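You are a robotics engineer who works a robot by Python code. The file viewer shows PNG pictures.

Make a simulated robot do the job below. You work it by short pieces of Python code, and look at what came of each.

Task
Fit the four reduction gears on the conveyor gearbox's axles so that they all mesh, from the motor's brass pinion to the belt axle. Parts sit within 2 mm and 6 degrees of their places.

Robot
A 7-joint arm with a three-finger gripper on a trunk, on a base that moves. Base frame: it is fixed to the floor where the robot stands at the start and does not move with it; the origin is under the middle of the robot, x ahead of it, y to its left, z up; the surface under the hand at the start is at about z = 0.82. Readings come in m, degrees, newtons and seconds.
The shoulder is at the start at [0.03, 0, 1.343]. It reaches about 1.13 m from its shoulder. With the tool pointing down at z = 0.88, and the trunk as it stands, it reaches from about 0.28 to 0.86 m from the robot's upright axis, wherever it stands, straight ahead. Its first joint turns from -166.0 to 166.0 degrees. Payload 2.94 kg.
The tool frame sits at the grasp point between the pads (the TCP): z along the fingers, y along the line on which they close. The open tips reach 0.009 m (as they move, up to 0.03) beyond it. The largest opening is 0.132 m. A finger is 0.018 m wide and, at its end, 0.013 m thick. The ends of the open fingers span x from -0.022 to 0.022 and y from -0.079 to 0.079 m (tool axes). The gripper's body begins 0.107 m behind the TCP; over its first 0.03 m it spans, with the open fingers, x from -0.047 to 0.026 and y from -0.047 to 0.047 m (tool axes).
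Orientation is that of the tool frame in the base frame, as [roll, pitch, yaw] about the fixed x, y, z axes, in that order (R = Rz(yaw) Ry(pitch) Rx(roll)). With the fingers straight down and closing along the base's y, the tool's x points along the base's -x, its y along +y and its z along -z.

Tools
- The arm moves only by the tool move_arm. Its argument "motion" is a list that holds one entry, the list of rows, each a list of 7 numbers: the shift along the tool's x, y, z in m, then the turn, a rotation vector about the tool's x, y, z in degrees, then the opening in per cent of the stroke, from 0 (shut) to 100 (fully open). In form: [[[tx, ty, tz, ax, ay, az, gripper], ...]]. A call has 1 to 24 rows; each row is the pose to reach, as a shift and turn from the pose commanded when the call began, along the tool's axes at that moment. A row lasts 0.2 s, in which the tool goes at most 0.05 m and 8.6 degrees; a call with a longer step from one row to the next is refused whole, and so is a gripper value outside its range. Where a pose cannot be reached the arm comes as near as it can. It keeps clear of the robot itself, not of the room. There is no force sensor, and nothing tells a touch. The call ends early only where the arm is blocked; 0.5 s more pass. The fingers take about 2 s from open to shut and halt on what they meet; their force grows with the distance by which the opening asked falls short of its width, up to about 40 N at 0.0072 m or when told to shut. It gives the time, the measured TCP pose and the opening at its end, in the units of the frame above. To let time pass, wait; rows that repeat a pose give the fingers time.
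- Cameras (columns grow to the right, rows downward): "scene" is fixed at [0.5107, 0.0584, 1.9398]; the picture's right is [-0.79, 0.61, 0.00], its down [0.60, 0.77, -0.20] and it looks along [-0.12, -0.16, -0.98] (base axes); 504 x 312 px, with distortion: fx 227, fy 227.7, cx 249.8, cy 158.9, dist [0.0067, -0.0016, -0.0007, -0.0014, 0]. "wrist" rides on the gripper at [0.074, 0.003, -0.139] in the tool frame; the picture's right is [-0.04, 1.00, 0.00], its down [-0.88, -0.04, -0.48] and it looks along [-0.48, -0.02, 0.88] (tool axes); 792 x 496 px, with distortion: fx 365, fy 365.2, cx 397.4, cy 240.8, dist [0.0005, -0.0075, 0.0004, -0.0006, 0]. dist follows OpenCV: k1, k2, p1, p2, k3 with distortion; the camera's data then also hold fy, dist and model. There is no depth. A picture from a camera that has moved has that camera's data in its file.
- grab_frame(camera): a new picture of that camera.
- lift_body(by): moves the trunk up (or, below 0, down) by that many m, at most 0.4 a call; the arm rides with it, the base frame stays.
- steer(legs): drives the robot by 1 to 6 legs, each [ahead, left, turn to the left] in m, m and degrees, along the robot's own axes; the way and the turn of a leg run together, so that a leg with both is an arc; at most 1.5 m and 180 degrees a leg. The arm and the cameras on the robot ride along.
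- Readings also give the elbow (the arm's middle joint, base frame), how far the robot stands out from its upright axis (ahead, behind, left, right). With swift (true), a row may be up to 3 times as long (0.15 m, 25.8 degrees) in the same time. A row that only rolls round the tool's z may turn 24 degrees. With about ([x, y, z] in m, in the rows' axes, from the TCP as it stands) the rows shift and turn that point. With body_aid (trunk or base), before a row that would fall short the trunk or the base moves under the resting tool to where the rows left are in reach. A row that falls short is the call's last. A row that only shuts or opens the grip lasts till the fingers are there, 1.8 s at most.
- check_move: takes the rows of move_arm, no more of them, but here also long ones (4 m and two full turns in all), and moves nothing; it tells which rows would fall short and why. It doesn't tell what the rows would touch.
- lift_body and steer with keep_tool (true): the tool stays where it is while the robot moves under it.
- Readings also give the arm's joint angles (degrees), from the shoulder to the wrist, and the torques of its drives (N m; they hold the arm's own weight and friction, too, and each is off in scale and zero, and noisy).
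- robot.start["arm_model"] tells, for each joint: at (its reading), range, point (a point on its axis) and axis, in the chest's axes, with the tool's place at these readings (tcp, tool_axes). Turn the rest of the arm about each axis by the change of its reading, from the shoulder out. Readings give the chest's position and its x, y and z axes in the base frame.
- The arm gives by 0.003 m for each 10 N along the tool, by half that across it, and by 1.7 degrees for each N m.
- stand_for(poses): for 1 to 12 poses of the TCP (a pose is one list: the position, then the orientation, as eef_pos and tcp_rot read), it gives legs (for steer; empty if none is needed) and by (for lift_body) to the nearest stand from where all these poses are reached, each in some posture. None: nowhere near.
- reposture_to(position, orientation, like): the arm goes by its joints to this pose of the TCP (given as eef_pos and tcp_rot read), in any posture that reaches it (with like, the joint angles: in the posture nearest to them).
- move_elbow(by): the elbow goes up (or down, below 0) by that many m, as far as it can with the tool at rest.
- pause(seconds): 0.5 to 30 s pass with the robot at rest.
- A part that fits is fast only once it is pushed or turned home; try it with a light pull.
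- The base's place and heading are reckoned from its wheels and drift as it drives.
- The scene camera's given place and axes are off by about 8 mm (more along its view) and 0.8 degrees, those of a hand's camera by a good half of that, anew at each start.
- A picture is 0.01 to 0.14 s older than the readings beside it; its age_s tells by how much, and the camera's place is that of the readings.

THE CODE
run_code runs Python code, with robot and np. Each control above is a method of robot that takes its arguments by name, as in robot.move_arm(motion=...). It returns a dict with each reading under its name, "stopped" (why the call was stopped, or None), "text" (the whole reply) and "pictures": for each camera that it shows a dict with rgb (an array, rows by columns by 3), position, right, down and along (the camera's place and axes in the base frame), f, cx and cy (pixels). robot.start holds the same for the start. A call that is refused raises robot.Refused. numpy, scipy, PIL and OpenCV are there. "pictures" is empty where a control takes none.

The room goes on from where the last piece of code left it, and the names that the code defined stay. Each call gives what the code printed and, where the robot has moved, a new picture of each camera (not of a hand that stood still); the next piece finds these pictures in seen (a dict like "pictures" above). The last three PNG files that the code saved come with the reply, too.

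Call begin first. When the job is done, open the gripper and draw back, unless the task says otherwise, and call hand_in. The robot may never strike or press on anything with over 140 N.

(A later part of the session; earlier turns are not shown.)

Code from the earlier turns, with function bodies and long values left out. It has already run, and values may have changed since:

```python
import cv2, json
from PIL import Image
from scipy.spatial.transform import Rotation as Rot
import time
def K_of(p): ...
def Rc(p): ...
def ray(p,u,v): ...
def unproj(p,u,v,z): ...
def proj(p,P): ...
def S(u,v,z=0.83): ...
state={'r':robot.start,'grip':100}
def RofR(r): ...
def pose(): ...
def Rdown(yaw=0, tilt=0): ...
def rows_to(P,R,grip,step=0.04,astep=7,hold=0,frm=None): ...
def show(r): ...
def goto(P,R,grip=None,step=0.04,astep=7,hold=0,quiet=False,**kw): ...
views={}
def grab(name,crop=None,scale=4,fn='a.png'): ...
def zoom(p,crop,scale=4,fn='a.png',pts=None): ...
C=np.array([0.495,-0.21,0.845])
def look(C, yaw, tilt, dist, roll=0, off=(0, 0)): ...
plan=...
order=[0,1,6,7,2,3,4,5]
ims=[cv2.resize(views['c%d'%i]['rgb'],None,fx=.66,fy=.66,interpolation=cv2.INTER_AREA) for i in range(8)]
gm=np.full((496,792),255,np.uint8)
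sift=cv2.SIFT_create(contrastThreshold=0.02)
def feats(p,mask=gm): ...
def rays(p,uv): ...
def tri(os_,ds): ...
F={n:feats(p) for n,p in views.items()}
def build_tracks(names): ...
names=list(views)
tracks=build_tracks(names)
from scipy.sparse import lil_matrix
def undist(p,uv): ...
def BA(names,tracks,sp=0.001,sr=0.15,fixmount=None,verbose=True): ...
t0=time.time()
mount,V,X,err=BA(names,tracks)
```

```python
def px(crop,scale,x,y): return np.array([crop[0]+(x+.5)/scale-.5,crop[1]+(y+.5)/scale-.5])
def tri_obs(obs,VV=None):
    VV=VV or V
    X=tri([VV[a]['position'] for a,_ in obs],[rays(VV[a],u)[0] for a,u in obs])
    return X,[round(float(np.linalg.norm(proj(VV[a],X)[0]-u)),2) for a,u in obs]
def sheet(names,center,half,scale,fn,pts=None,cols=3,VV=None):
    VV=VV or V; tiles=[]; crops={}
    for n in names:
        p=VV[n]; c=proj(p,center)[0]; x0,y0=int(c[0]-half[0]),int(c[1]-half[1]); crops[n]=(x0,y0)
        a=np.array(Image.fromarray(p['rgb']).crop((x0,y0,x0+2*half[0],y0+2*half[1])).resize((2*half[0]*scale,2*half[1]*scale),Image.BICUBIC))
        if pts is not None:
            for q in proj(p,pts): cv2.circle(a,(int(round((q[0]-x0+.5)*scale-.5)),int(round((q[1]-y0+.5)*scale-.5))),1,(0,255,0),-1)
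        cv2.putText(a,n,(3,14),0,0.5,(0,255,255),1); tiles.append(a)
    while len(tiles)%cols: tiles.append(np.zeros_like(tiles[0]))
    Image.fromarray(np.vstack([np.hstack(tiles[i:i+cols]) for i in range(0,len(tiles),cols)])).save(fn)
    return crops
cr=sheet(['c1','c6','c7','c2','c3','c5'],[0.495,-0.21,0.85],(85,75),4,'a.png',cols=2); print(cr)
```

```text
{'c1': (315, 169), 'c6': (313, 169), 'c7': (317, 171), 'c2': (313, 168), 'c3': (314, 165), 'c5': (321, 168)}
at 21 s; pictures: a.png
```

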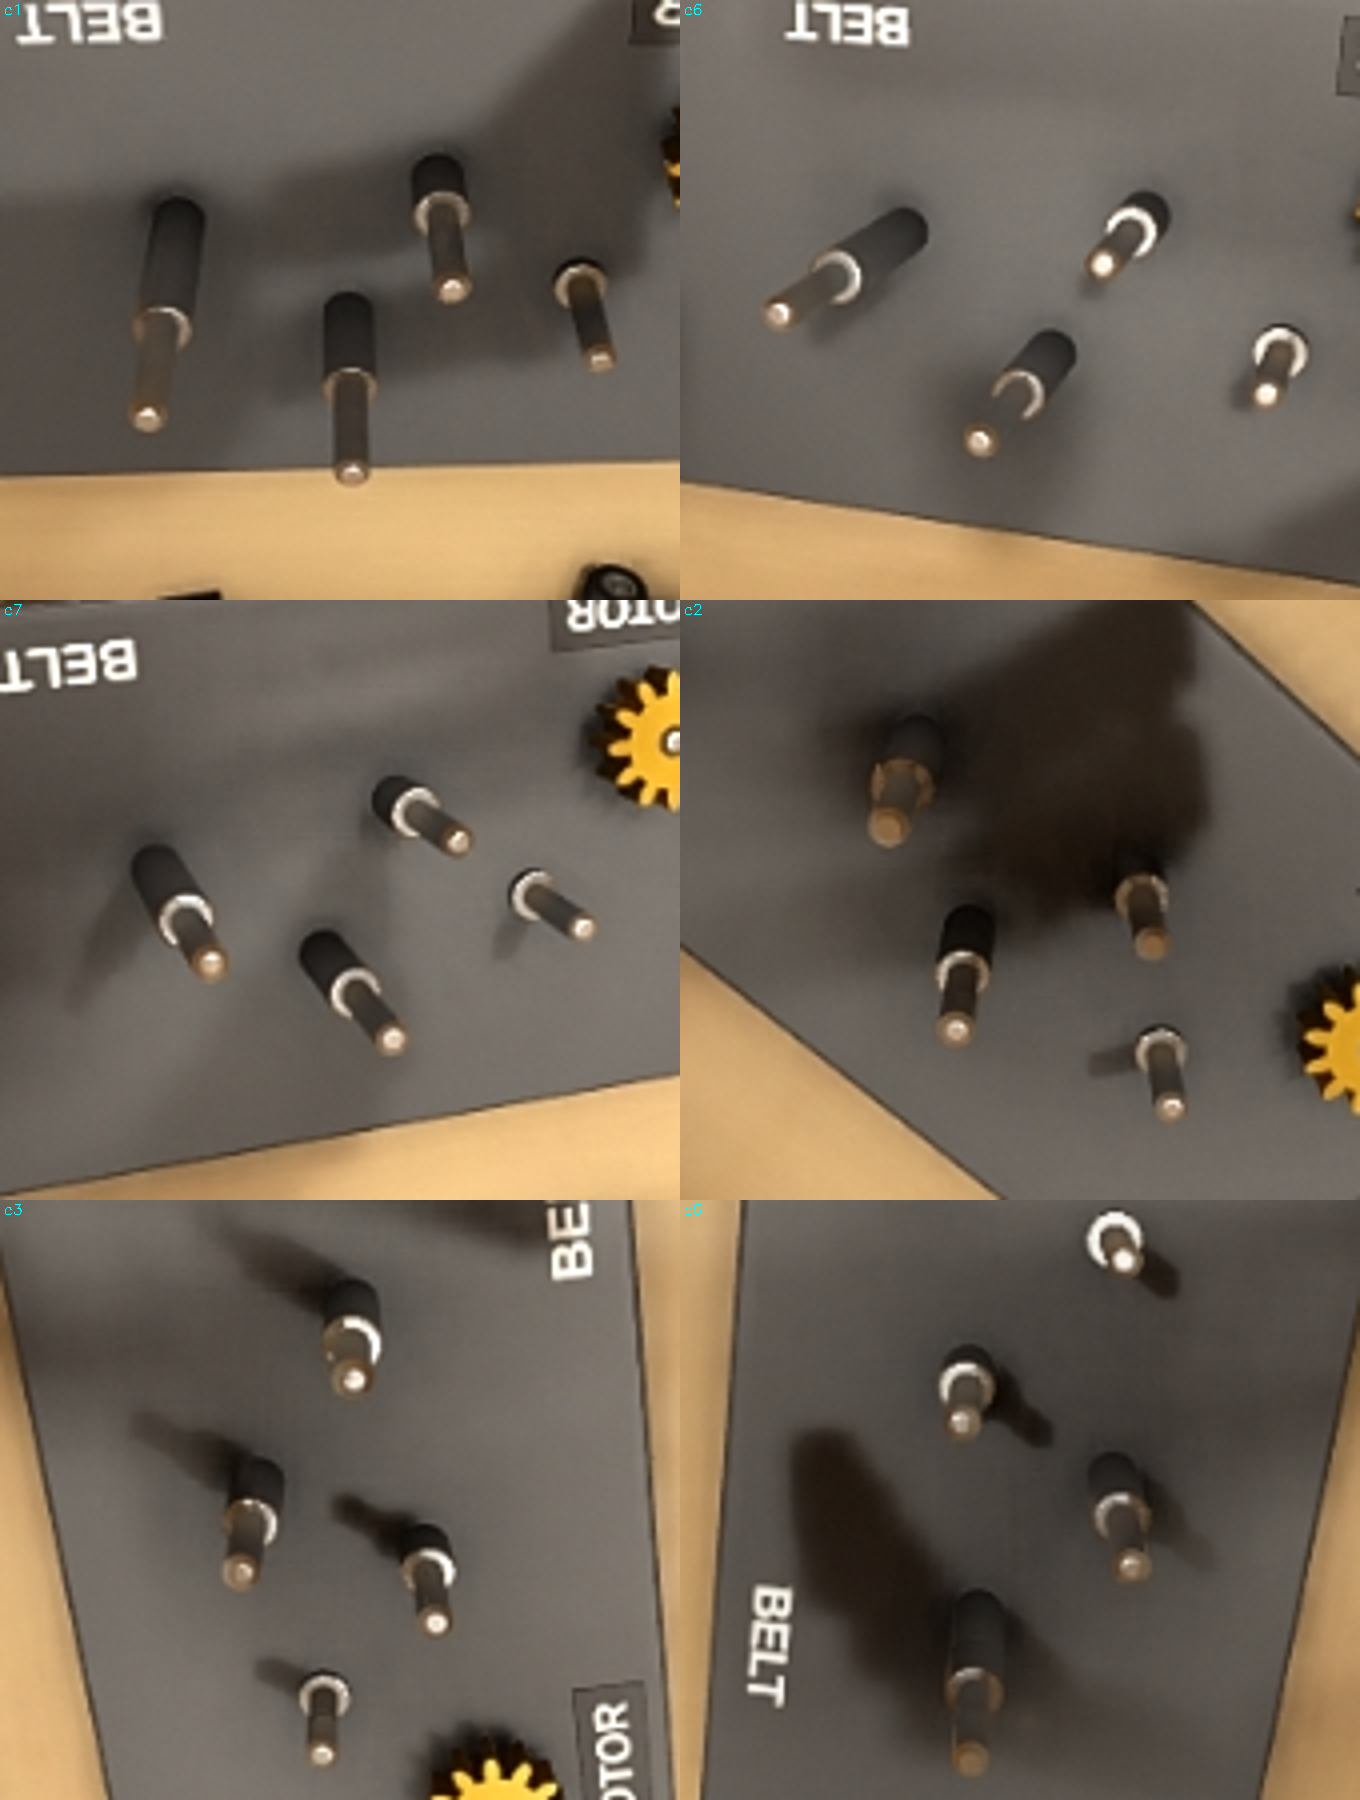

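```python
org={'c1':(0,0),'c6':(680,0),'c7':(0,600),'c2':(680,600),'c3':(0,1200),'c5':(680,1200)}
def pk(n,x,y): return (n,px(cr[n],4,x-org[n][0],y-org[n][1]))
tips={1:[('c1',599,360),('c6',1266,394),('c7',583,928),('c2',1171,1107),('c3',322,1754),('c5',1124,1260)],
2:[('c1',452,290),('c6',1102,264),('c7',458,841),('c2',1152,944),('c3',436,1623),('c5',962,1421)],
3:[('c1',352,473),('c6',980,440),('c7',393,1040),('c2',956,1030),('c3',242,1573),('c5',1131,1565)],
4:[('c1',147,418),('c6',778,314),('c7',211,963),('c2',887,828),('c3',353,1380),('c5',971,1759)]}
cols={1:[('c1',581,287),('c6',1281,352),('c7',534,896),('c2',1162,1052),('c3',325,1696),('c5',1115,1239)],
2:[('c1',441,213),('c6',1132,231),('c7',415,811),('c2',1142,897),('c3',429,1571),('c5',967,1387)],
3:[('c1',350,387),('c6',1017,396),('c7',355,992),('c2',964,974),('c3',250,1523),('c5',1122,1516)],
4:[('c1',163,328),('c6',835,277),('c7',187,920),('c2',903,785),('c3',353,1342),('c5',974,1691)]}
TIP={};COL={}
for k in tips:
    TIP[k],e=tri_obs([pk(*t) for t in tips[k]]); print(k,'tip',(TIP[k]*1000).round(1),e)
    COL[k],e=tri_obs([pk(*t) for t in cols[k]]); print(k,'col',(COL[k]*1000).round(1),e)
PIN,e=tri_obs([('v1',px((290,180),5,1011,300)),('v2',px((240,120),4,1097,389)),('c5',np.array([390.5,135.3])),('c7',px(cr['c7'],4,677,142))]); print('pin',PIN*1000,e)
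A={k:(TIP[k]+COL[k])[:2]/2 for k in TIP}; A[0]=PIN[:2]
for i in range(5):
    print(i,[round(np.linalg.norm(A[i]-A[j])*1000,1) for j in range(5)])
print(np.histogram(X[:,2],bins=np.arange(0.80,0.87,0.002)))
```

```text
1 tip [ 516.  -168.8  854. ] [0.33, 0.13, 0.09, 0.08, 0.16, 0.23]
1 col [ 516.  -168.8  830.2] [0.39, 0.17, 0.26, 0.42, 0.44, 0.29]
2 tip [ 486.8 -189.8  865.2] [0.5, 0.23, 0.31, 0.13, 0.31, 0.48]
2 col [ 486.7 -189.9  840.8] [0.22, 0.18, 0.28, 0.06, 0.29, 0.45]
3 tip [ 511.2 -213.5  876.1] [0.12, 0.2, 0.46, 0.11, 0.43, 0.28]
3 col [ 511.3 -213.6  852.1] [0.14, 0.8, 0.22, 0.53, 0.2, 0.39]
4 tip [ 482.5 -238.4  887.5] [0.14, 0.17, 0.29, 0.28, 0.43, 0.49]
4 col [ 482.4 -238.5  863.3] [0.52, 0.4, 0.34, 0.55, 0.7, 0.33]
pin [ 492.71019841 -136.16343502  841.31684139] [0.16, 0.27, 0.29, 0.3]
0 [np.float64(0.0), np.float64(40.1), np.float64(54.0), np.float64(79.6), np.float64(102.8)]
1 [np.float64(40.1), np.float64(0.0), np.float64(36.0), np.float64(45.0), np.float64(77.3)]
2 [np.float64(54.0), np.float64(36.0), np.float64(0.0), np.float64(34.1), np.float64(48.8)]
3 [np.float64(79.6), np.float64(45.0), np.float64(34.1), np.float64(0.0), np.float64(38.1)]
4 [np.float64(102.8), np.float64(77.3), np.float64(48.8), np.float64(38.1), np.float64(0.0)]
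(array([  0,   0,   2,   2,   1,   6,   4,   1,   6,  17,  25,  29,  17,
        40, 127,  17,  19,  19,  12,   4,  20,   2,   4,   5,   0,   1,
         3,   2,   6,   2,   1,   2,   3,   3]), array([0.8  , 0.802, 0.804, 0.806, 0.808, 0.81 , 0.812, 0.814, 0.816,
       0.818, 0.82 , 0.822, 0.824, 0.826, 0.828, 0.83 , 0.832, 0.834,
       0.836, 0.838, 0.84 , 0.842, 0.844, 0.846, 0.848, 0.85 , 0.852,
       0.854, 0.856, 0.858, 0.86 , 0.862, 0.864, 0.866, 0.868]))
at 21 s; pictures: none, as the robot has not moved
```

```python
def fix(p):
    q=dict(p); R=Rc(p); q['position']=np.array(p['position'])+R@(mount[:3]*1e-3); R2=R@Rot.from_rotvec(mount[3:],degrees=True).as_matrix()
    q['right'],q['down'],q['along']=R2.T; return q
def grab(name):
    r=robot.grab_frame(camera='wrist'); p=dict(r['pictures']['wrist'])
    if 'eef_pos' in r: state['r']=r
    p['tcp']=np.array(state['r']['eef_pos']); p['R']=RofR(state['r']); p['w']=state['r']['gripper_width']
    views[name]=p; V[name]=fix(p); return V[name]
goto([0.45,-0.22,0.97],Rdown(-13,10))
for nm,Cg in (('y',[0.38,-0.36,0.835]),('r',[0.355,-0.553,0.835])):
    for j,a in enumerate([(-13,25,0.215,0),(-13,0,0.215,0),(-50,5,0.215,0)]):
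        P,R=look(Cg,*a); r=goto(P,R,hold=1); grab(nm+str(j))
print(robot.grab_frame(camera='wrist')['text'])
cy=sheet(['y0','y1','y2'],[0.38,-0.36,0.835],(65,65),4,'a.png'); cr_=sheet(['r0','r1','r2'],[0.355,-0.553,0.835],(65,65),4,'b.png')
```

```text
t 24.2 pos [0.4468, -0.2212, 0.9696] rot [-179.8, -9.8, 167.1] w 0.1322 stopped None
t 26.0 pos [0.3762, -0.3555, 0.8922] rot [179.9, -24.8, 166.8] w 0.1322 stopped None
t 27.5 pos [0.3533, -0.3525, 0.8846] rot [179.9, -0.2, 166.8] w 0.1322 stopped None
t 29.2 pos [0.364, -0.3402, 0.8863] rot [-180.0, -5.2, 130.2] w 0.1322 stopped None
t 31.2 pos [0.3505, -0.5502, 0.8921] rot [-179.8, -24.6, 167.1] w 0.1322 stopped None
t 33.0 pos [0.3259, -0.5462, 0.886] rot [-180.0, -0.2, 166.7] w 0.1322 stopped None
t 34.7 pos [0.3418, -0.5314, 0.8878] rot [-180.0, -5.1, 130.1] w 0.1322 stopped None
taken
at 35 s; pictures: scene, wrist, a.png, b.png
```

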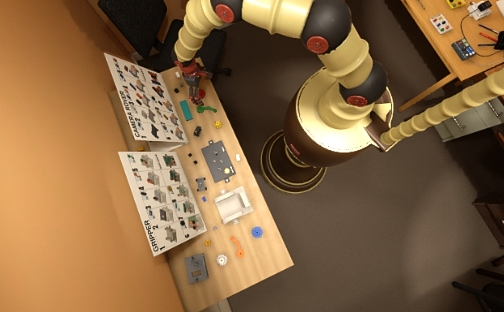

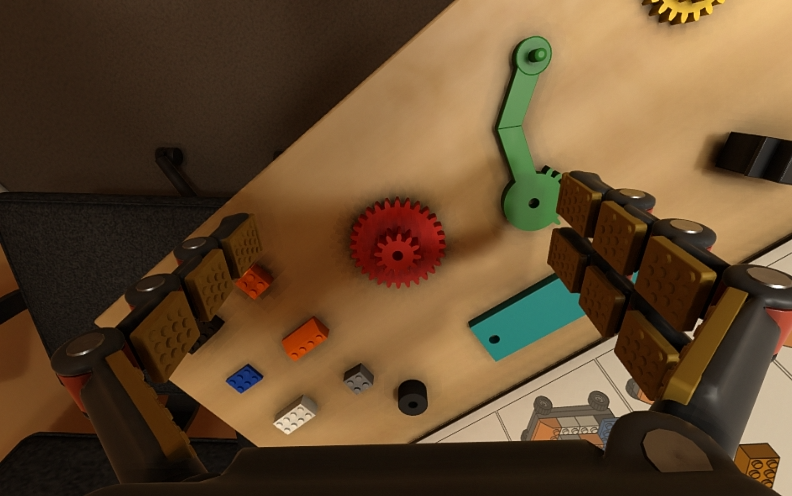

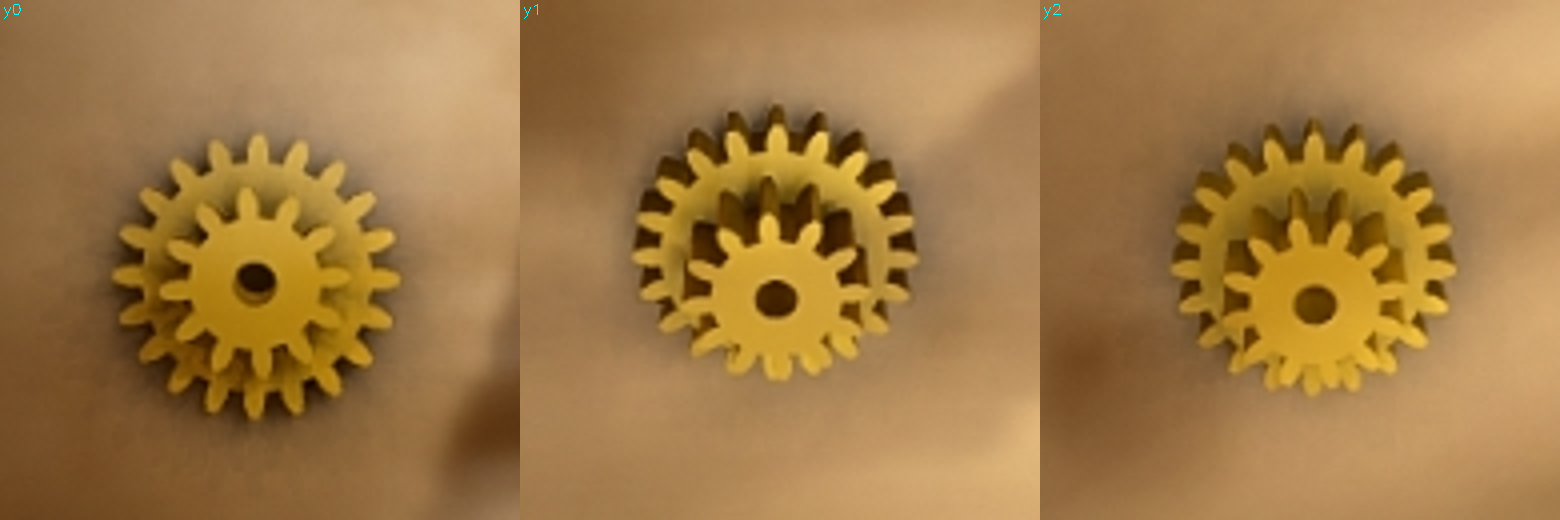

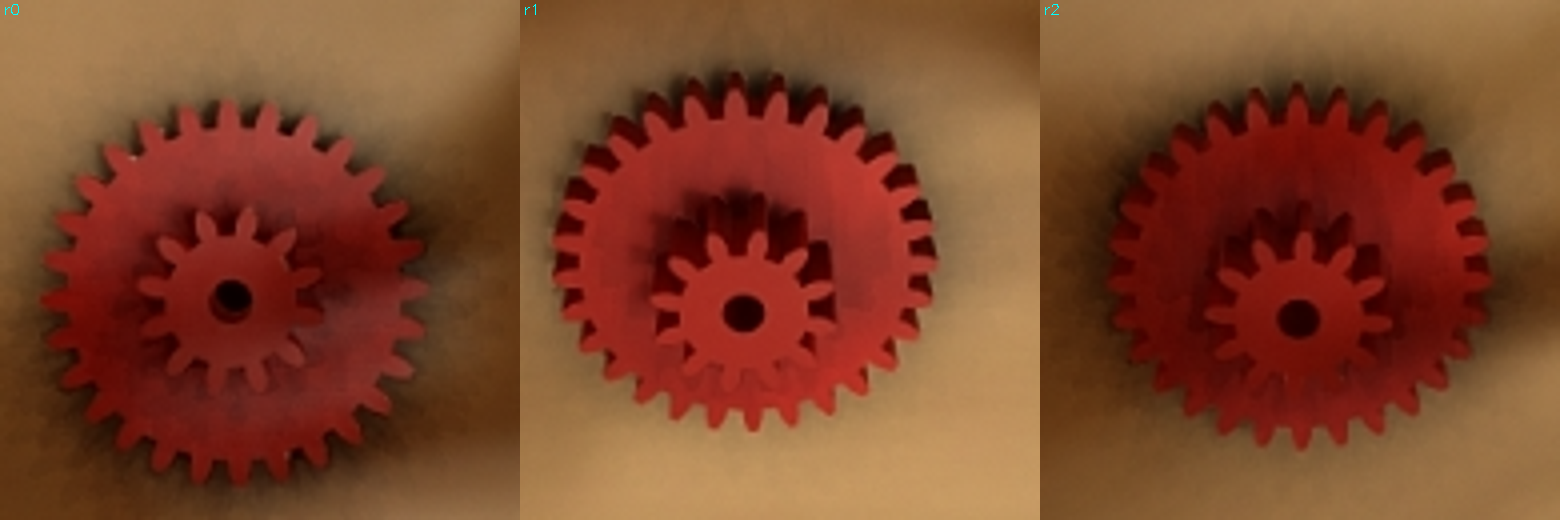

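```python
goto([0.36,-0.50,1.02],Rdown(-13,5))
goto([0.45,-0.15,1.04],Rdown(-13,5))
goto([0.53,0.18,1.02],Rdown(-13,5))
grab('bw')
print(state['r']['text'])
```

```text
t 36.4 pos [0.3614, -0.5023, 1.0199] rot [-179.8, -5.0, 167.1] w 0.1322 stopped None
t 39.5 pos [0.4489, -0.1506, 1.0398] rot [179.8, -4.7, 167.0] w 0.1322 stopped None
t 41.9 pos [0.5314, 0.181, 1.0221] rot [-179.7, -5.5, 167.0] w 0.1322 stopped None
time: 41.9
eef_pos: [0.5314, 0.181, 1.0221]
tcp_rot: [-179.7, -5.5, 167.0]
gripper_width: 0.1322
joint angles: [-18.5, 23.7, 35.5, 90.3, 4.5, 35.0, 27.8]
joint torques: [-1.8, -40.3, -18.64, -4.95, 0.03, -0.38, -0.12]
elbow: [0.3174, 0.0971, 1.6272]
joints allow a turn about the tool's z of: [140.0, -200.0]
trunk travel left (down, up): [-0.407, 0.133]
robot x, y, heading: [-0.0033, 0.0012, -0.1]
stands out: [0.617, 0.27, 0.272, 0.27]
chest position: [0.0063, 0.0038, 1.3413]
chest axes: [[1.0, 0.0, -0.0048], [0.0, 1.0, -0.0022], [0.0048, 0.0022, 1.0]]
at 42 s; pictures: scene, wrist
```

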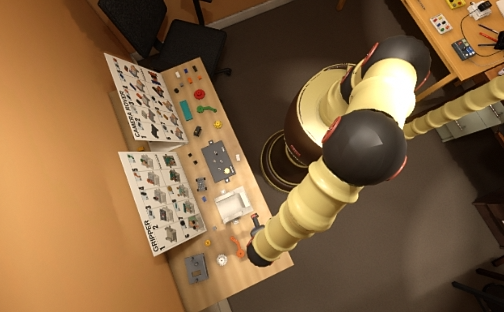

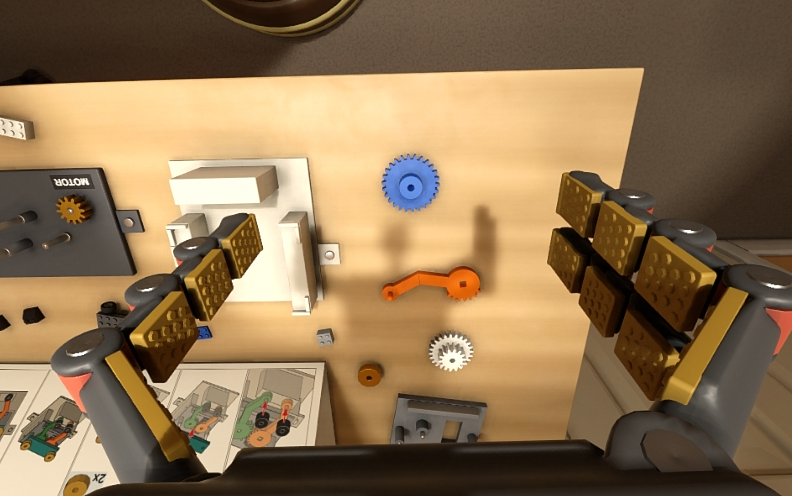

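```python
Cb=unproj(V['bw'],410.5,187,0.84); Cw=unproj(V['bw'],452,355,0.84); print(Cb,Cw)
Cb[2]=Cw[2]=0.835
for nm,Cg,pl in (('b',Cb,[(-13,25,0.225,0),(-13,0,0.225,0),(25,5,0.225,0)]),('w',Cw,[(-13,22,0.235,0),(-13,0,0.225,0),(25,5,0.225,0)])):
    for j,a in enumerate(pl):
        P,R=look(Cg,*a); 
        c=robot.check_move(motion=[rows_to(P,R,100,step=.2,astep=30)])['text']
        if 'every row' not in c: print(c); continue
        r=goto(P,R,hold=1); grab(nm+str(j))
cb=sheet(['b0','b1','b2'],Cb,(65,65),4,'a.png'); cw=sheet([n for n in ['w0','w1','w2'] if n in V],Cw,(65,65),4,'b.png')
```

```text
[0.55760188 0.18257204 0.84      ] [0.75489996 0.17837449 0.84      ]
t 43.5 pos [0.5527, 0.1868, 0.9018] rot [179.9, -24.5, 166.8] w 0.1322 stopped None
t 45.4 pos [0.5236, 0.1917, 0.8921] rot [-180.0, -0.5, 167.1] w 0.1322 stopped None
t 47.0 pos [0.5308, 0.1721, 0.8963] rot [-179.8, -4.9, -154.9] w 0.1322 stopped None
t 49.1 pos [0.7475, 0.1815, 0.9122] rot [179.7, -22.1, 167.0] w 0.1322 stopped None
t 50.5 pos [0.7237, 0.1874, 0.8934] rot [180.0, 0.3, 166.8] w 0.1322 stopped None
t 52.3 pos [0.7259, 0.1669, 0.897] rot [179.8, -5.2, -154.7] w 0.1322 stopped None
at 52 s; pictures: scene, wrist, a.png, b.png
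```

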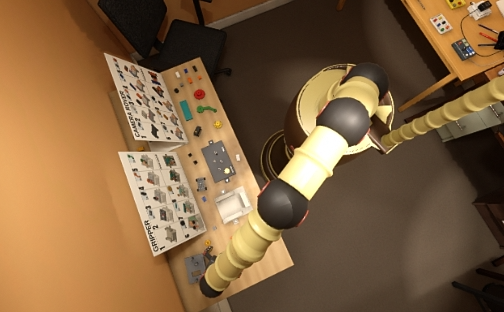

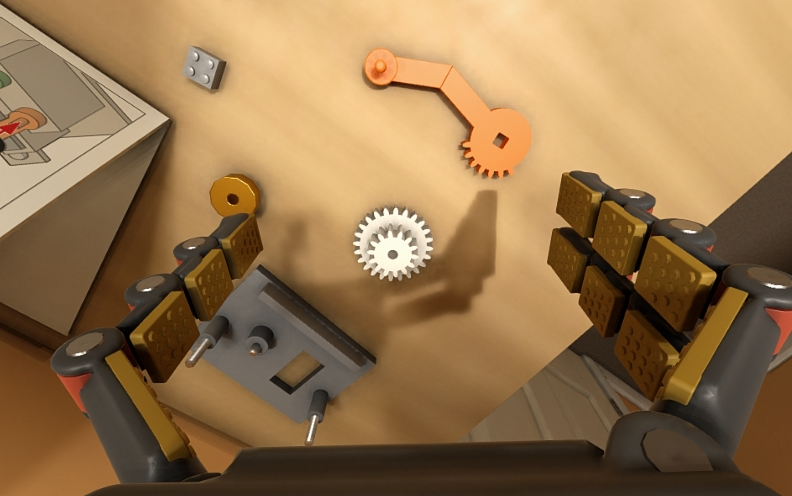

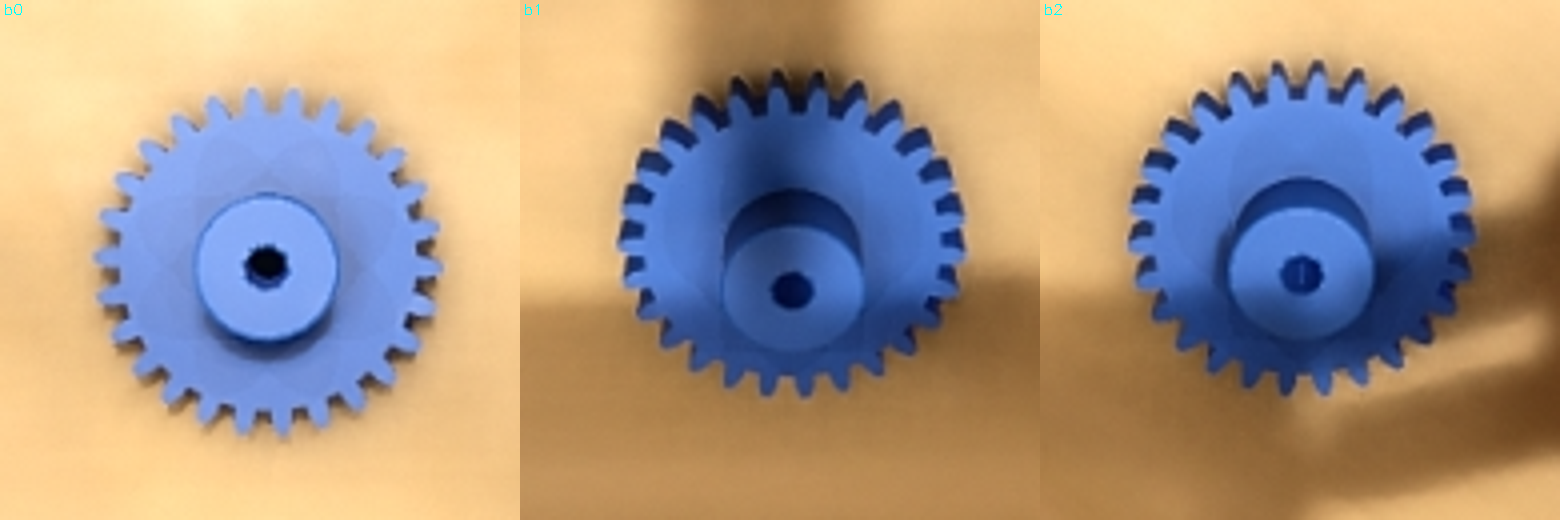

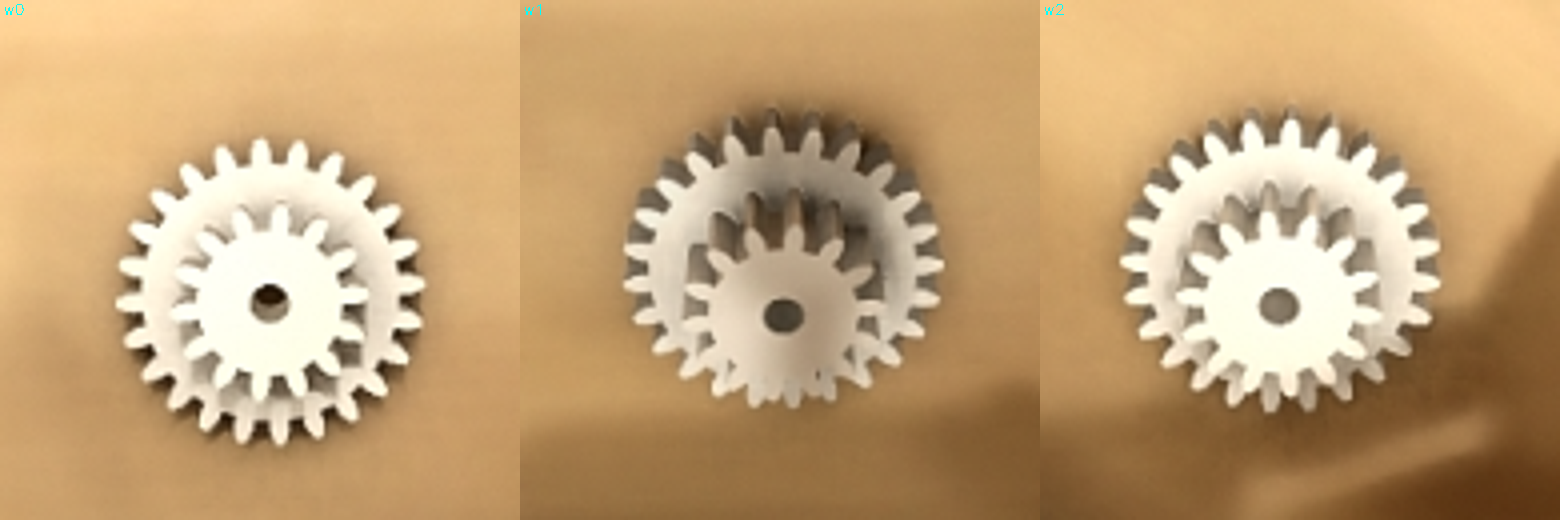

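```python
goto([0.70,0.17,1.0],Rdown(0,0))
from scipy.ndimage import map_coordinates
H={}
def pk3(cc,ns,xy): return [(n,px(cc[n],4,x-520*i,y)) for i,(n,(x,y)) in enumerate(zip(ns,xy))]
for g,cc,xy in (('y',cy,[(255,284),(776,300),(1315,304)]),('r',cr_,[(230,301),(743,313),(1298,319)]),('b',cb,[(267,266),(792,290),(1301,274)]),('w',cw,[(270,303),(783,316),(1278,306)])):
    ns=[g+str(i) for i in range(3)]
    H[g],e=tri_obs(pk3(cc,ns,xy)); print(g,(H[g]*1000).round(1),e)
def samp(p,Pts,ch=None):
    uv=proj(p,Pts); im=p['rgb'].astype(float)
    if ch is None: return np.stack([map_coordinates(im[...,c],[uv[:,1],uv[:,0]],order=1,mode='nearest') for c in range(3)],-1)
    return map_coordinates(im@np.array(ch,float),[uv[:,1],uv[:,0]],order=1,mode='nearest')
TH=np.linspace(0,2*np.pi,720,endpoint=False)
def ring(c,r,th=TH): return np.c_[c[0]+r*np.cos(th),c[1]+r*np.sin(th),np.full(len(th),c[2])]
for g in H:
    p=V[g+'0']
    for nm,z,rs in (('wheel',0.831,np.arange(0.018,0.031,0.001)),('pin',H[g][2],np.arange(0.010,0.017,0.001))):
        c=unproj(p,*proj(p,H[g])[0],H[g][2]); c[2]=z; best=[]
        for r in rs:
            f=np.abs(np.fft.rfft(samp(p,ring(c,r)),axis=0)).sum(1)/360; k=8+np.argmax(f[8:40]); best.append((round(f[k],1),int(k),round(r*1000)))
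        print(g,nm,sorted(best)[::-1][:3])
```

```text
t 54.0 pos [0.6994, 0.171, 1.0003] rot [-179.6, 0.1, -179.9] w 0.1322 stopped None
y [ 382.5 -361.7  841.5] [0.89, 0.48, 1.34]
r [ 358.4 -559.1  840.7] [0.92, 1.68, 0.87]
b [558.  182.9 840.9] [0.75, 1.88, 1.96]
w [760.8 177.  840.4] [1.45, 0.88, 0.64]
y wheel [(np.float64(100.7), 20, 19), (np.float64(90.7), 20, 18), (np.float64(81.3), 20, 20)]
y pin [(np.float64(105.8), 12, 11), (np.float64(91.0), 12, 10), (np.float64(88.9), 12, 12)]
r wheel [(np.float64(45.9), 28, 26), (np.float64(41.4), 28, 27), (np.float64(32.4), 29, 28)]
r pin [(np.float64(50.8), 12, 11), (np.float64(42.2), 12, 10), (np.float64(41.7), 12, 12)]
b wheel [(np.float64(122.9), 26, 24), (np.float64(96.4), 26, 25), (np.float64(76.5), 26, 26)]
b pin [(np.float64(11.9), 8, 13), (np.float64(10.6), 8, 12), (np.float64(6.1), 18, 11)]
w wheel [(np.float64(195.6), 24, 23), (np.float64(184.5), 23, 22), (np.float64(166.2), 24, 24)]
w pin [(np.float64(179.0), 14, 13), (np.float64(163.9), 14, 14), (np.float64(123.4), 14, 12)]
at 54 s; pictures: scene, wrist
```

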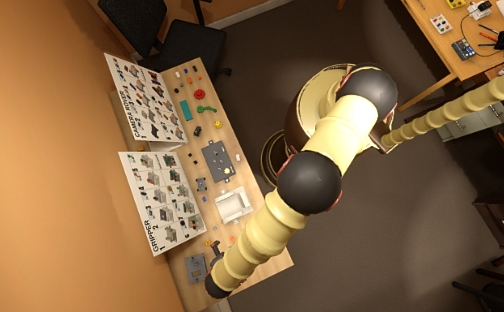

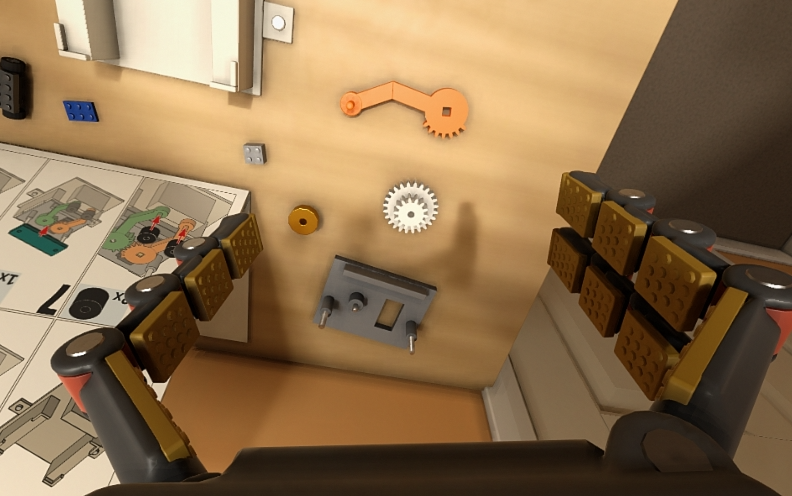

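```python
goto([0.50,0.10,1.03],Rdown(-13,0))
goto([0.40,-0.35,1.02],Rdown(-13,0))
goto([0.358,-0.559,0.95],Rdown(-13,0))
def gripto(g,n=2):
    state['grip']=g
    r=robot.move_arm(motion=[[[0,0,0,0,0,0,g]]*n]); state['r']=r; return r
for g in (50,35,21,0):
    r=gripto(g,3); show(r); grab('g%d'%g)
tiles=[np.array(Image.fromarray(V['g%d'%g]['rgb']).crop((260,130,560,380)).resize((750,625),Image.BICUBIC)) for g in (50,35,21,0)]
Image.fromarray(np.vstack([np.hstack(tiles[:2]),np.hstack(tiles[2:])])).save('a.png')
```

```text
t 55.8 pos [0.4984, 0.101, 1.0286] rot [179.8, 0.2, 167.0] w 0.1322 stopped None
t 59.4 pos [0.4011, -0.3521, 1.0194] rot [-180.0, -0.2, 167.0] w 0.1322 stopped None
t 61.3 pos [0.3563, -0.5558, 0.95] rot [179.9, -0.2, 167.0] w 0.1322 stopped None
t 63.2 pos [0.3564, -0.5572, 0.9486] rot [-179.9, 0.1, 167.0] w 0.0657 stopped None
t 65.1 pos [0.3567, -0.5567, 0.9488] rot [-180.0, 0.0, 166.9] w 0.0458 stopped None
t 66.5 pos [0.3565, -0.5579, 0.95] rot [-180.0, 0.0, 166.9] w 0.0277 stopped None
t 67.9 pos [0.3568, -0.5584, 0.95] rot [179.9, -0.1, 167.0] w 0.0 stopped None
at 68 s; pictures: scene, wrist, a.png
```

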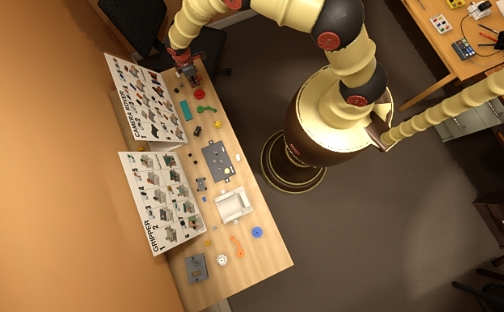

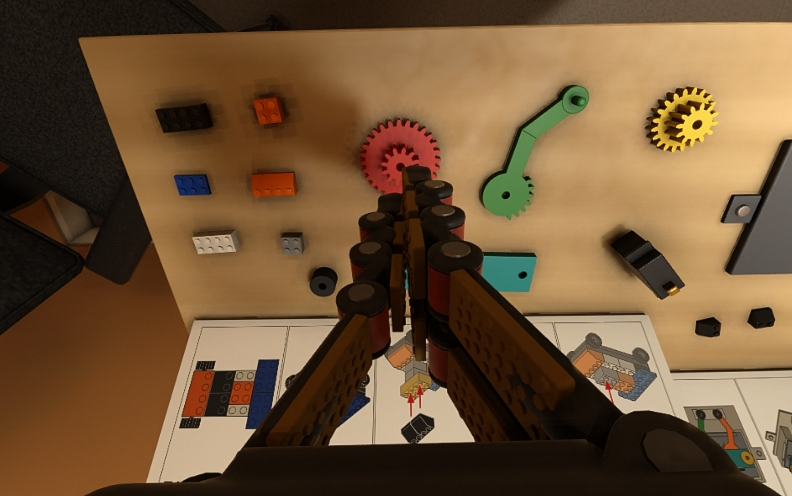

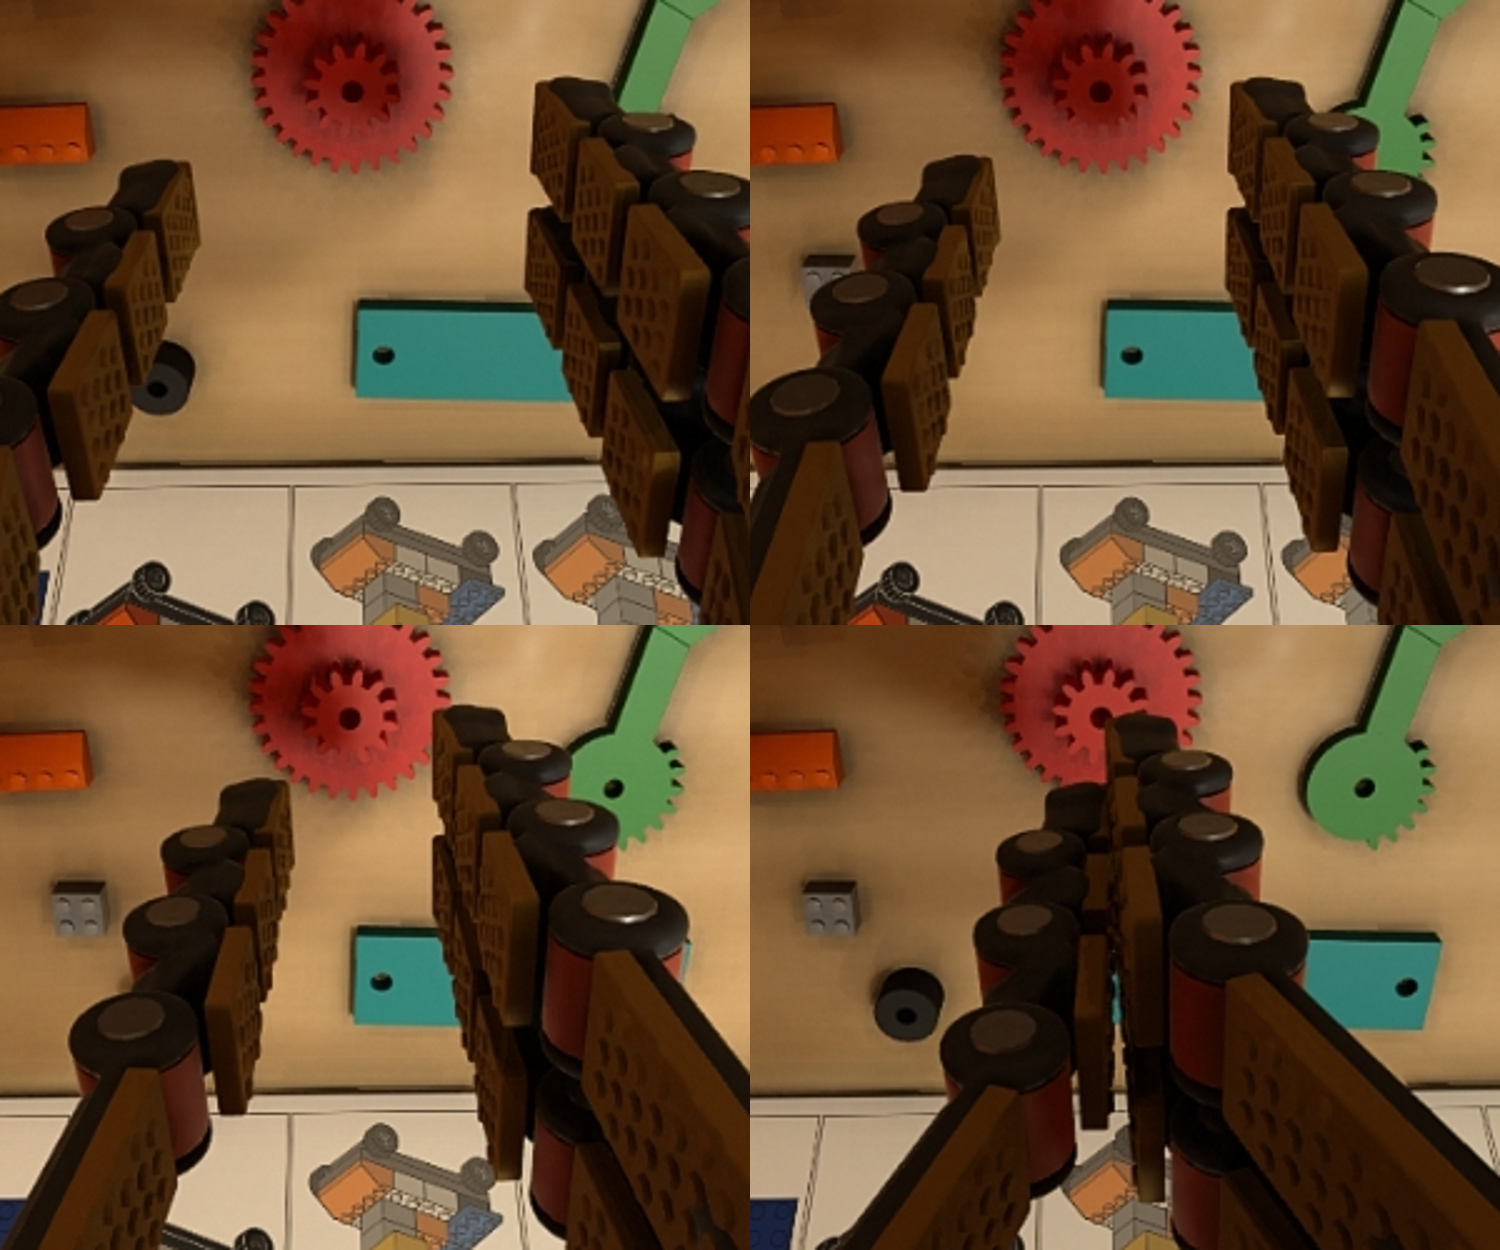

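```python
offs=np.array([p['R'].T@(p['position']-p['tcp']) for p in views.values()]); print(offs.mean(0),offs.std(0))
Rtc0=Rot.from_matrix([p['R'].T@Rc(p) for p in views.values()]).mean().as_matrix(); print(Rtc0.T.round(4))
ptc0=offs.mean(0)
def toolcam():
    q=dict(views['v1']); q['position']=ptc0; q['right'],q['down'],q['along']=Rtc0.T; return fix(q)
TC=toolcam(); print(TC['position'])
def on_plane(p,uv,ax,val):
    d=rays(p,uv)[0]; o=p['position']; return o+d*(val-o[ax])/d[ax]
for nm,w,ox,oy,pts in (('g50',.0657,0,0,[((536,84),.022,1),((532,172),.004,1),((529,210),-.004,1),((526,290),-.022,1),((189,164),.009,-1),((200,245),-.009,-1)]),
   ('g35',.0458,750,0,[((1232,84),.022,1),((1229,172),.004,1),((1229,210),-.004,1),((1226,288),-.022,1),((991,158),.009,-1),((999,243),-.009,-1)]),
   ('g21',.0277,0,625,[((436,711),.022,1),((434,798),.004,1),((434,836),-.004,1),((288,783),.009,-1),((294,865),-.009,-1)])):
    for (x,y),tx,sg in pts:
        uv=px((260,130),2.5,x-ox,y-oy)
        print(nm,(on_plane(TC,uv,0,tx)*1000).round(1),(on_plane(TC,uv,1,sg*w/2)*1000).round(1))
```

```text
[ 0.07503773  0.00375995 -0.13947999] [0.00110738 0.00116631 0.00088909]
[[-4.330e-02  9.991e-01 -1.000e-04]
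 [-8.788e-01 -3.820e-02 -4.757e-01]
 [-4.753e-01 -2.050e-02  8.796e-01]]
[ 0.0721016   0.00133182 -0.14043948]
g50 [22.  34.8 29.2] [24.9 32.8 19.4]
g50 [ 4.  35.1 29.7] [ 8.5 32.8 18.5]
g50 [-4.  34.8 29.2] [ 0.4 32.8 19.4]
g50 [-22.   34.9  28.3] [-16.2  32.8  18. ]
g50 [  9.  -32.7  28.6] [  8.7 -32.8  29.5]
g50 [ -9.  -32.7  29.1] [ -9.3 -32.8  29.9]
g35 [22.  24.8 30.6] [26.  22.9 16.9]
g35 [ 4.  24.7 30.9] [ 9.2 22.9 17.7]
g35 [-4.  24.8 30.2] [ 2.2 22.9 16.3]
g35 [-22.   24.6  30. ] [-15.1  22.9  17.5]
g35 [  9.  -22.6  30.8] [  8.3 -22.9  32.7]
g35 [ -9.  -22.6  29.2] [-10.2 -22.9  31.6]
g21 [22.  16.  30.6] [29.4 13.8  5.3]
g21 [ 4.  15.7 31.3] [12.9 13.8  8.9]
g21 [-4.  15.7 30.5] [ 5.7 13.8  8.7]
g21 [  9.  -13.2  29.7] [  6.2 -13.8  37.3]
g21 [ -9.  -13.3  29.8] [-12.2 -13.8  36.5]
at 68 s; pictures: none, as the robot has not moved
```

```python
gripto(32,3)
def box(x,y,z): return np.array([[a,b,c] for a in x for b in y for c in z])
def gmask(w,held=None):
    if w>0.125: return gm
    m=np.full((496,792),255,np.uint8)
    def fill(P):
        uv=proj(TC,P); cv2.fillConvexPoly(m,cv2.convexHull(np.clip(uv,-3000,3000).astype(np.int32)),0)
    h=w/2
    fill(box((-.013,.014),(-h-.021,-h+.003),(-.05,.033))); fill(box((-.026,.027),(h-.001,h+.023),(-.05,.033)))
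    fill(np.r_[box((-.013,.014),(-h-.021,-h+.003),(-.045,)),box((-.013,.014),(-.045,-.018),(-.10,))])
    fill(np.r_[box((-.026,.027),(h-.001,h+.023),(-.045,)),box((-.026,.027),(.018,.045),(-.10,))])
    m[432:]=0; m[400:,590:760]=0
    if held: fill(np.r_[ring([0,0,.045],held+.003,TH[::20]),ring([0,0,.018],held+.003,TH[::20])])
    return m
def addfeats(ns,held=None):
    for n in ns: F[n]=feats(views[n],gmask(views[n]['w'],held))
groups={'y':['y0','y1','y2'],'r':['r0','r1','r2','g50','g21'],'b':['b0','b1','b2'],'w':['w0','w1','w2']}
MAP={}
def mkmap(tracks,X,err):
    out=[];k=0
    for t,x in zip(tracks,X):
        e=err[k:k+len(t)];k+=len(t)
        if e.max()<0.8:
            ds=[F[a][1][np.argmin(np.linalg.norm(F[a][0]-u,axis=1))] for a,u in t]
            out.append((x,np.array(ds)))
    return out
MAP['plate']=mkmap(tracks,X,err); print(len(MAP['plate']))
for g,ns in groups.items():
    addfeats(ns); tr=build_tracks(ns); print(g,len(tr))
    m_,Vg,Xg,eg=BA(ns,tr,sp=0.0008,sr=0.1,fixmount=mount); V.update(Vg); MAP[g]=mkmap(tr,Xg,eg)
for g,cc,xy in (('y',cy,[(255,284),(776,300),(1315,304)]),('r',cr_,[(230,301),(743,313),(1298,319)]),('b',cb,[(267,266),(792,290),(1301,274)]),('w',cw,[(270,303),(783,316),(1278,306)])):
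    ns=[g+str(i) for i in range(3)]
    H[g],e=tri_obs(pk3(cc,ns,xy)); print(g,(H[g]*1000).round(1),e,len(MAP[g]))
Image.fromarray(views['g21']['rgb']//2+(gmask(.0277)//3)[...,None]).save('a.png')
```

```text
226
y 8
it 27 cost 59.135177966520665 median px 0.1871281296839116 mount [-2.3   3.13  0.6   0.42 -0.21 -0.08]
y0 [ 0.62  0.15  0.12 -0.02 -0.01 -0.  ]
y1 [ 0.28  0.18  0.15  0.01 -0.02  0.03]
y2 [-0.89 -0.32 -0.26  0.02  0.02 -0.02]
r 94
it 55 cost 756.874212550751 median px 0.1413410430091222 mount [-2.3   3.13  0.6   0.42 -0.21 -0.08]
r0 [-0.11 -0.42  0.48 -0.01  0.04  0.06]
r1 [-0.16  0.79  0.03  0.06  0.1  -0.06]
r2 [ 0.59 -0.01 -0.01 -0.01 -0.04 -0.04]
g50 [-0.11 -0.08  0.08  0.01  0.04  0.01]
g21 [-0.21 -0.27 -0.58 -0.07 -0.11 -0.01]
b 3
it 14 cost 44.06256489656799 median px 0.29878097509725365 mount [-2.3   3.13  0.6   0.42 -0.21 -0.08]
b0 [ 0.06 -0.16  0.2   0.01 -0.   -0.01]
b1 [-0.45 -0.25 -0.63  0.06 -0.02 -0.01]
b2 [ 0.39  0.41  0.43 -0.06 -0.02  0.01]
w 8
it 41 cost 91.01047375794627 median px 0.2368258218592721 mount [-2.3   3.13  0.6   0.42 -0.21 -0.08]
w0 [-0.2  -0.62  0.69 -0.01 -0.04 -0.04]
w1 [ 0.08  0.27 -0.41  0.    0.01  0.09]
w2 [ 0.12  0.35 -0.28  0.02  0.02 -0.05]
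y [ 382.6 -361.8  841.2] [0.19, 0.14, 0.32] 7
r [ 358.6 -558.9  840.4] [0.19, 0.07, 0.25] 69
b [558.  182.9 840.8] [0.42, 0.4, 0.54] 2
w [760.5 176.9 840.6] [0.25, 0.21, 0.12] 5
at 70 s; pictures: scene, wrist, a.png
```

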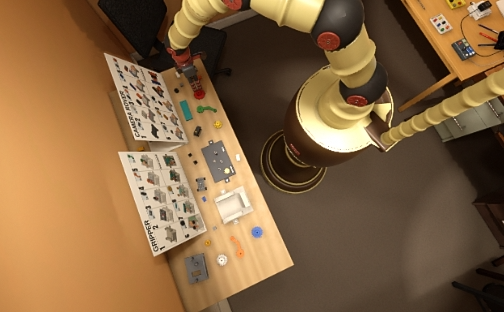

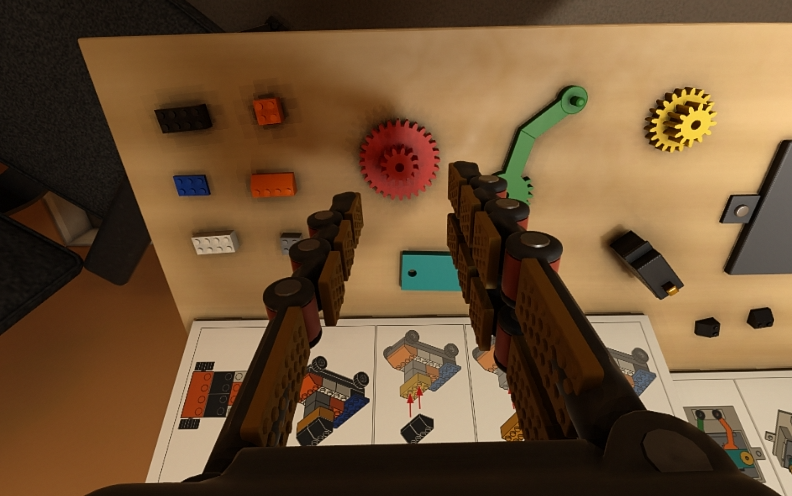

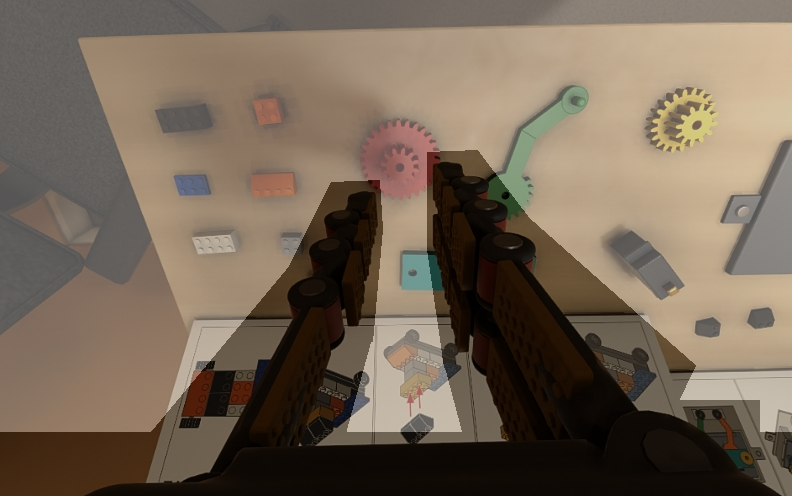

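```python
from scipy.ndimage import gaussian_filter
from scipy.optimize import minimize
NT={'r':(28,12),'w':(24,14),'y':(20,12),'b':(26,0)}
def outline(N,prm=(-2.5,1.2,1.35,0.5),flank=4,tip=True,root=True):
    # tooth 0 points along +x; returns points (m) and normals
    rp=N*1.0; dr,dt,hb,ht=prm; r0=rp+dr; r1=rp+dt; pts=[];nr=[]
    hm=hb-0.1
    for sgn in (1,-1):
        for t in np.linspace(0.22,0.85,flank):
            x=r0+(r1-r0)*t; h=hb+(ht-hb)*t**2.2; dh=(ht-hb)*2.2*t**1.2/(r1-r0)
            pts.append((x,sgn*h)); n=np.array([-dh,sgn]); nr.append(n/np.linalg.norm(n))
    if tip: pts.append((r1,0)); nr.append((1,0))
    if root:
        for a in (np.pi/N*0.85,np.pi/N*1.15): pts.append((r0*np.cos(a),r0*np.sin(a))); nr.append((np.cos(a),np.sin(a)))
    pts=np.array(pts)*1e-3; nr=np.array(nr,float); P=[];Nn=[]
    for k in range(N):
        a=2*np.pi*k/N; M=np.array([[np.cos(a),-np.sin(a)],[np.sin(a),np.cos(a)]]); P.append(pts@M.T); Nn.append(nr@M.T)
    P=np.vstack(P);Nn=np.vstack(Nn)
    return np.c_[P,np.zeros(len(P))],np.c_[Nn,np.zeros(len(P))]
def phase(p,c,N,ch,r=None,th=TH):
    r=r or (N-0.8)*1e-3
    v=samp(p,ring(c,r,th),ch); f=((v-v.mean())*np.exp(1j*N*th)).mean(); return np.degrees(np.angle(f))/N,abs(f)
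CH={'r':(1,-1.2,0),'y':(.5,.7,-1),'w':(0,0,1),'b':(-1,0,1)}
for g in 'rywb':
    N=NT[g][0]
    for n in (g+'1',g+'2'):
        zs=np.arange(0.822,0.836,0.001)
        print(n,[int(phase(V[n],[*H[g][:2],z],N,CH[g] if g!='r' else (1,0,0))[1]) for z in zs])
def rect(p,c,half=0.035,res=0.0001,R=np.eye(3)):
    a=np.arange(-half,half,res); xx,yy=np.meshgrid(a,-a); P=np.c_[xx.ravel(),yy.ravel(),np.zeros(xx.size)]@R.T+np.array(c)
    uv=proj(p,P).reshape(len(a),len(a),2).astype(np.float32)
    return cv2.remap(p['rgb'],uv[...,0],uv[...,1],cv2.INTER_CUBIC)
Image.fromarray(np.vstack([np.hstack([rect(V[g+i],[*H[g][:2],z],0.032) for g,i,z in row]) for row in ((('r','1',.829),('w','1',.829)),(('b','0',.829),('y','0',H['y'][2])))])).save('a.png')
```

```text
r1 [4, 2, 6, 12, 17, 19, 18, 14, 8, 2, 4, 7, 7, 5, 1]
r2 [2, 4, 7, 9, 10, 11, 10, 8, 5, 3, 0, 2, 3, 3, 2]
y1 [7, 5, 0, 7, 15, 21, 23, 22, 17, 9, 0, 6, 9, 8, 4]
y2 [4, 1, 3, 8, 13, 17, 18, 18, 15, 11, 5, 1, 5, 7, 7]
w1 [10, 5, 4, 14, 24, 29, 29, 24, 14, 2, 10, 14, 11, 6, 0]
w2 [6, 1, 11, 23, 32, 39, 39, 36, 28, 18, 5, 7, 14, 15, 12]
b1 [1, 2, 4, 8, 13, 18, 20, 19, 15, 9, 2, 4, 6, 6, 4]
b2 [7, 11, 14, 18, 21, 22, 22, 19, 15, 9, 3, 3, 6, 7, 6]
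at 70 s; pictures: a.png
```

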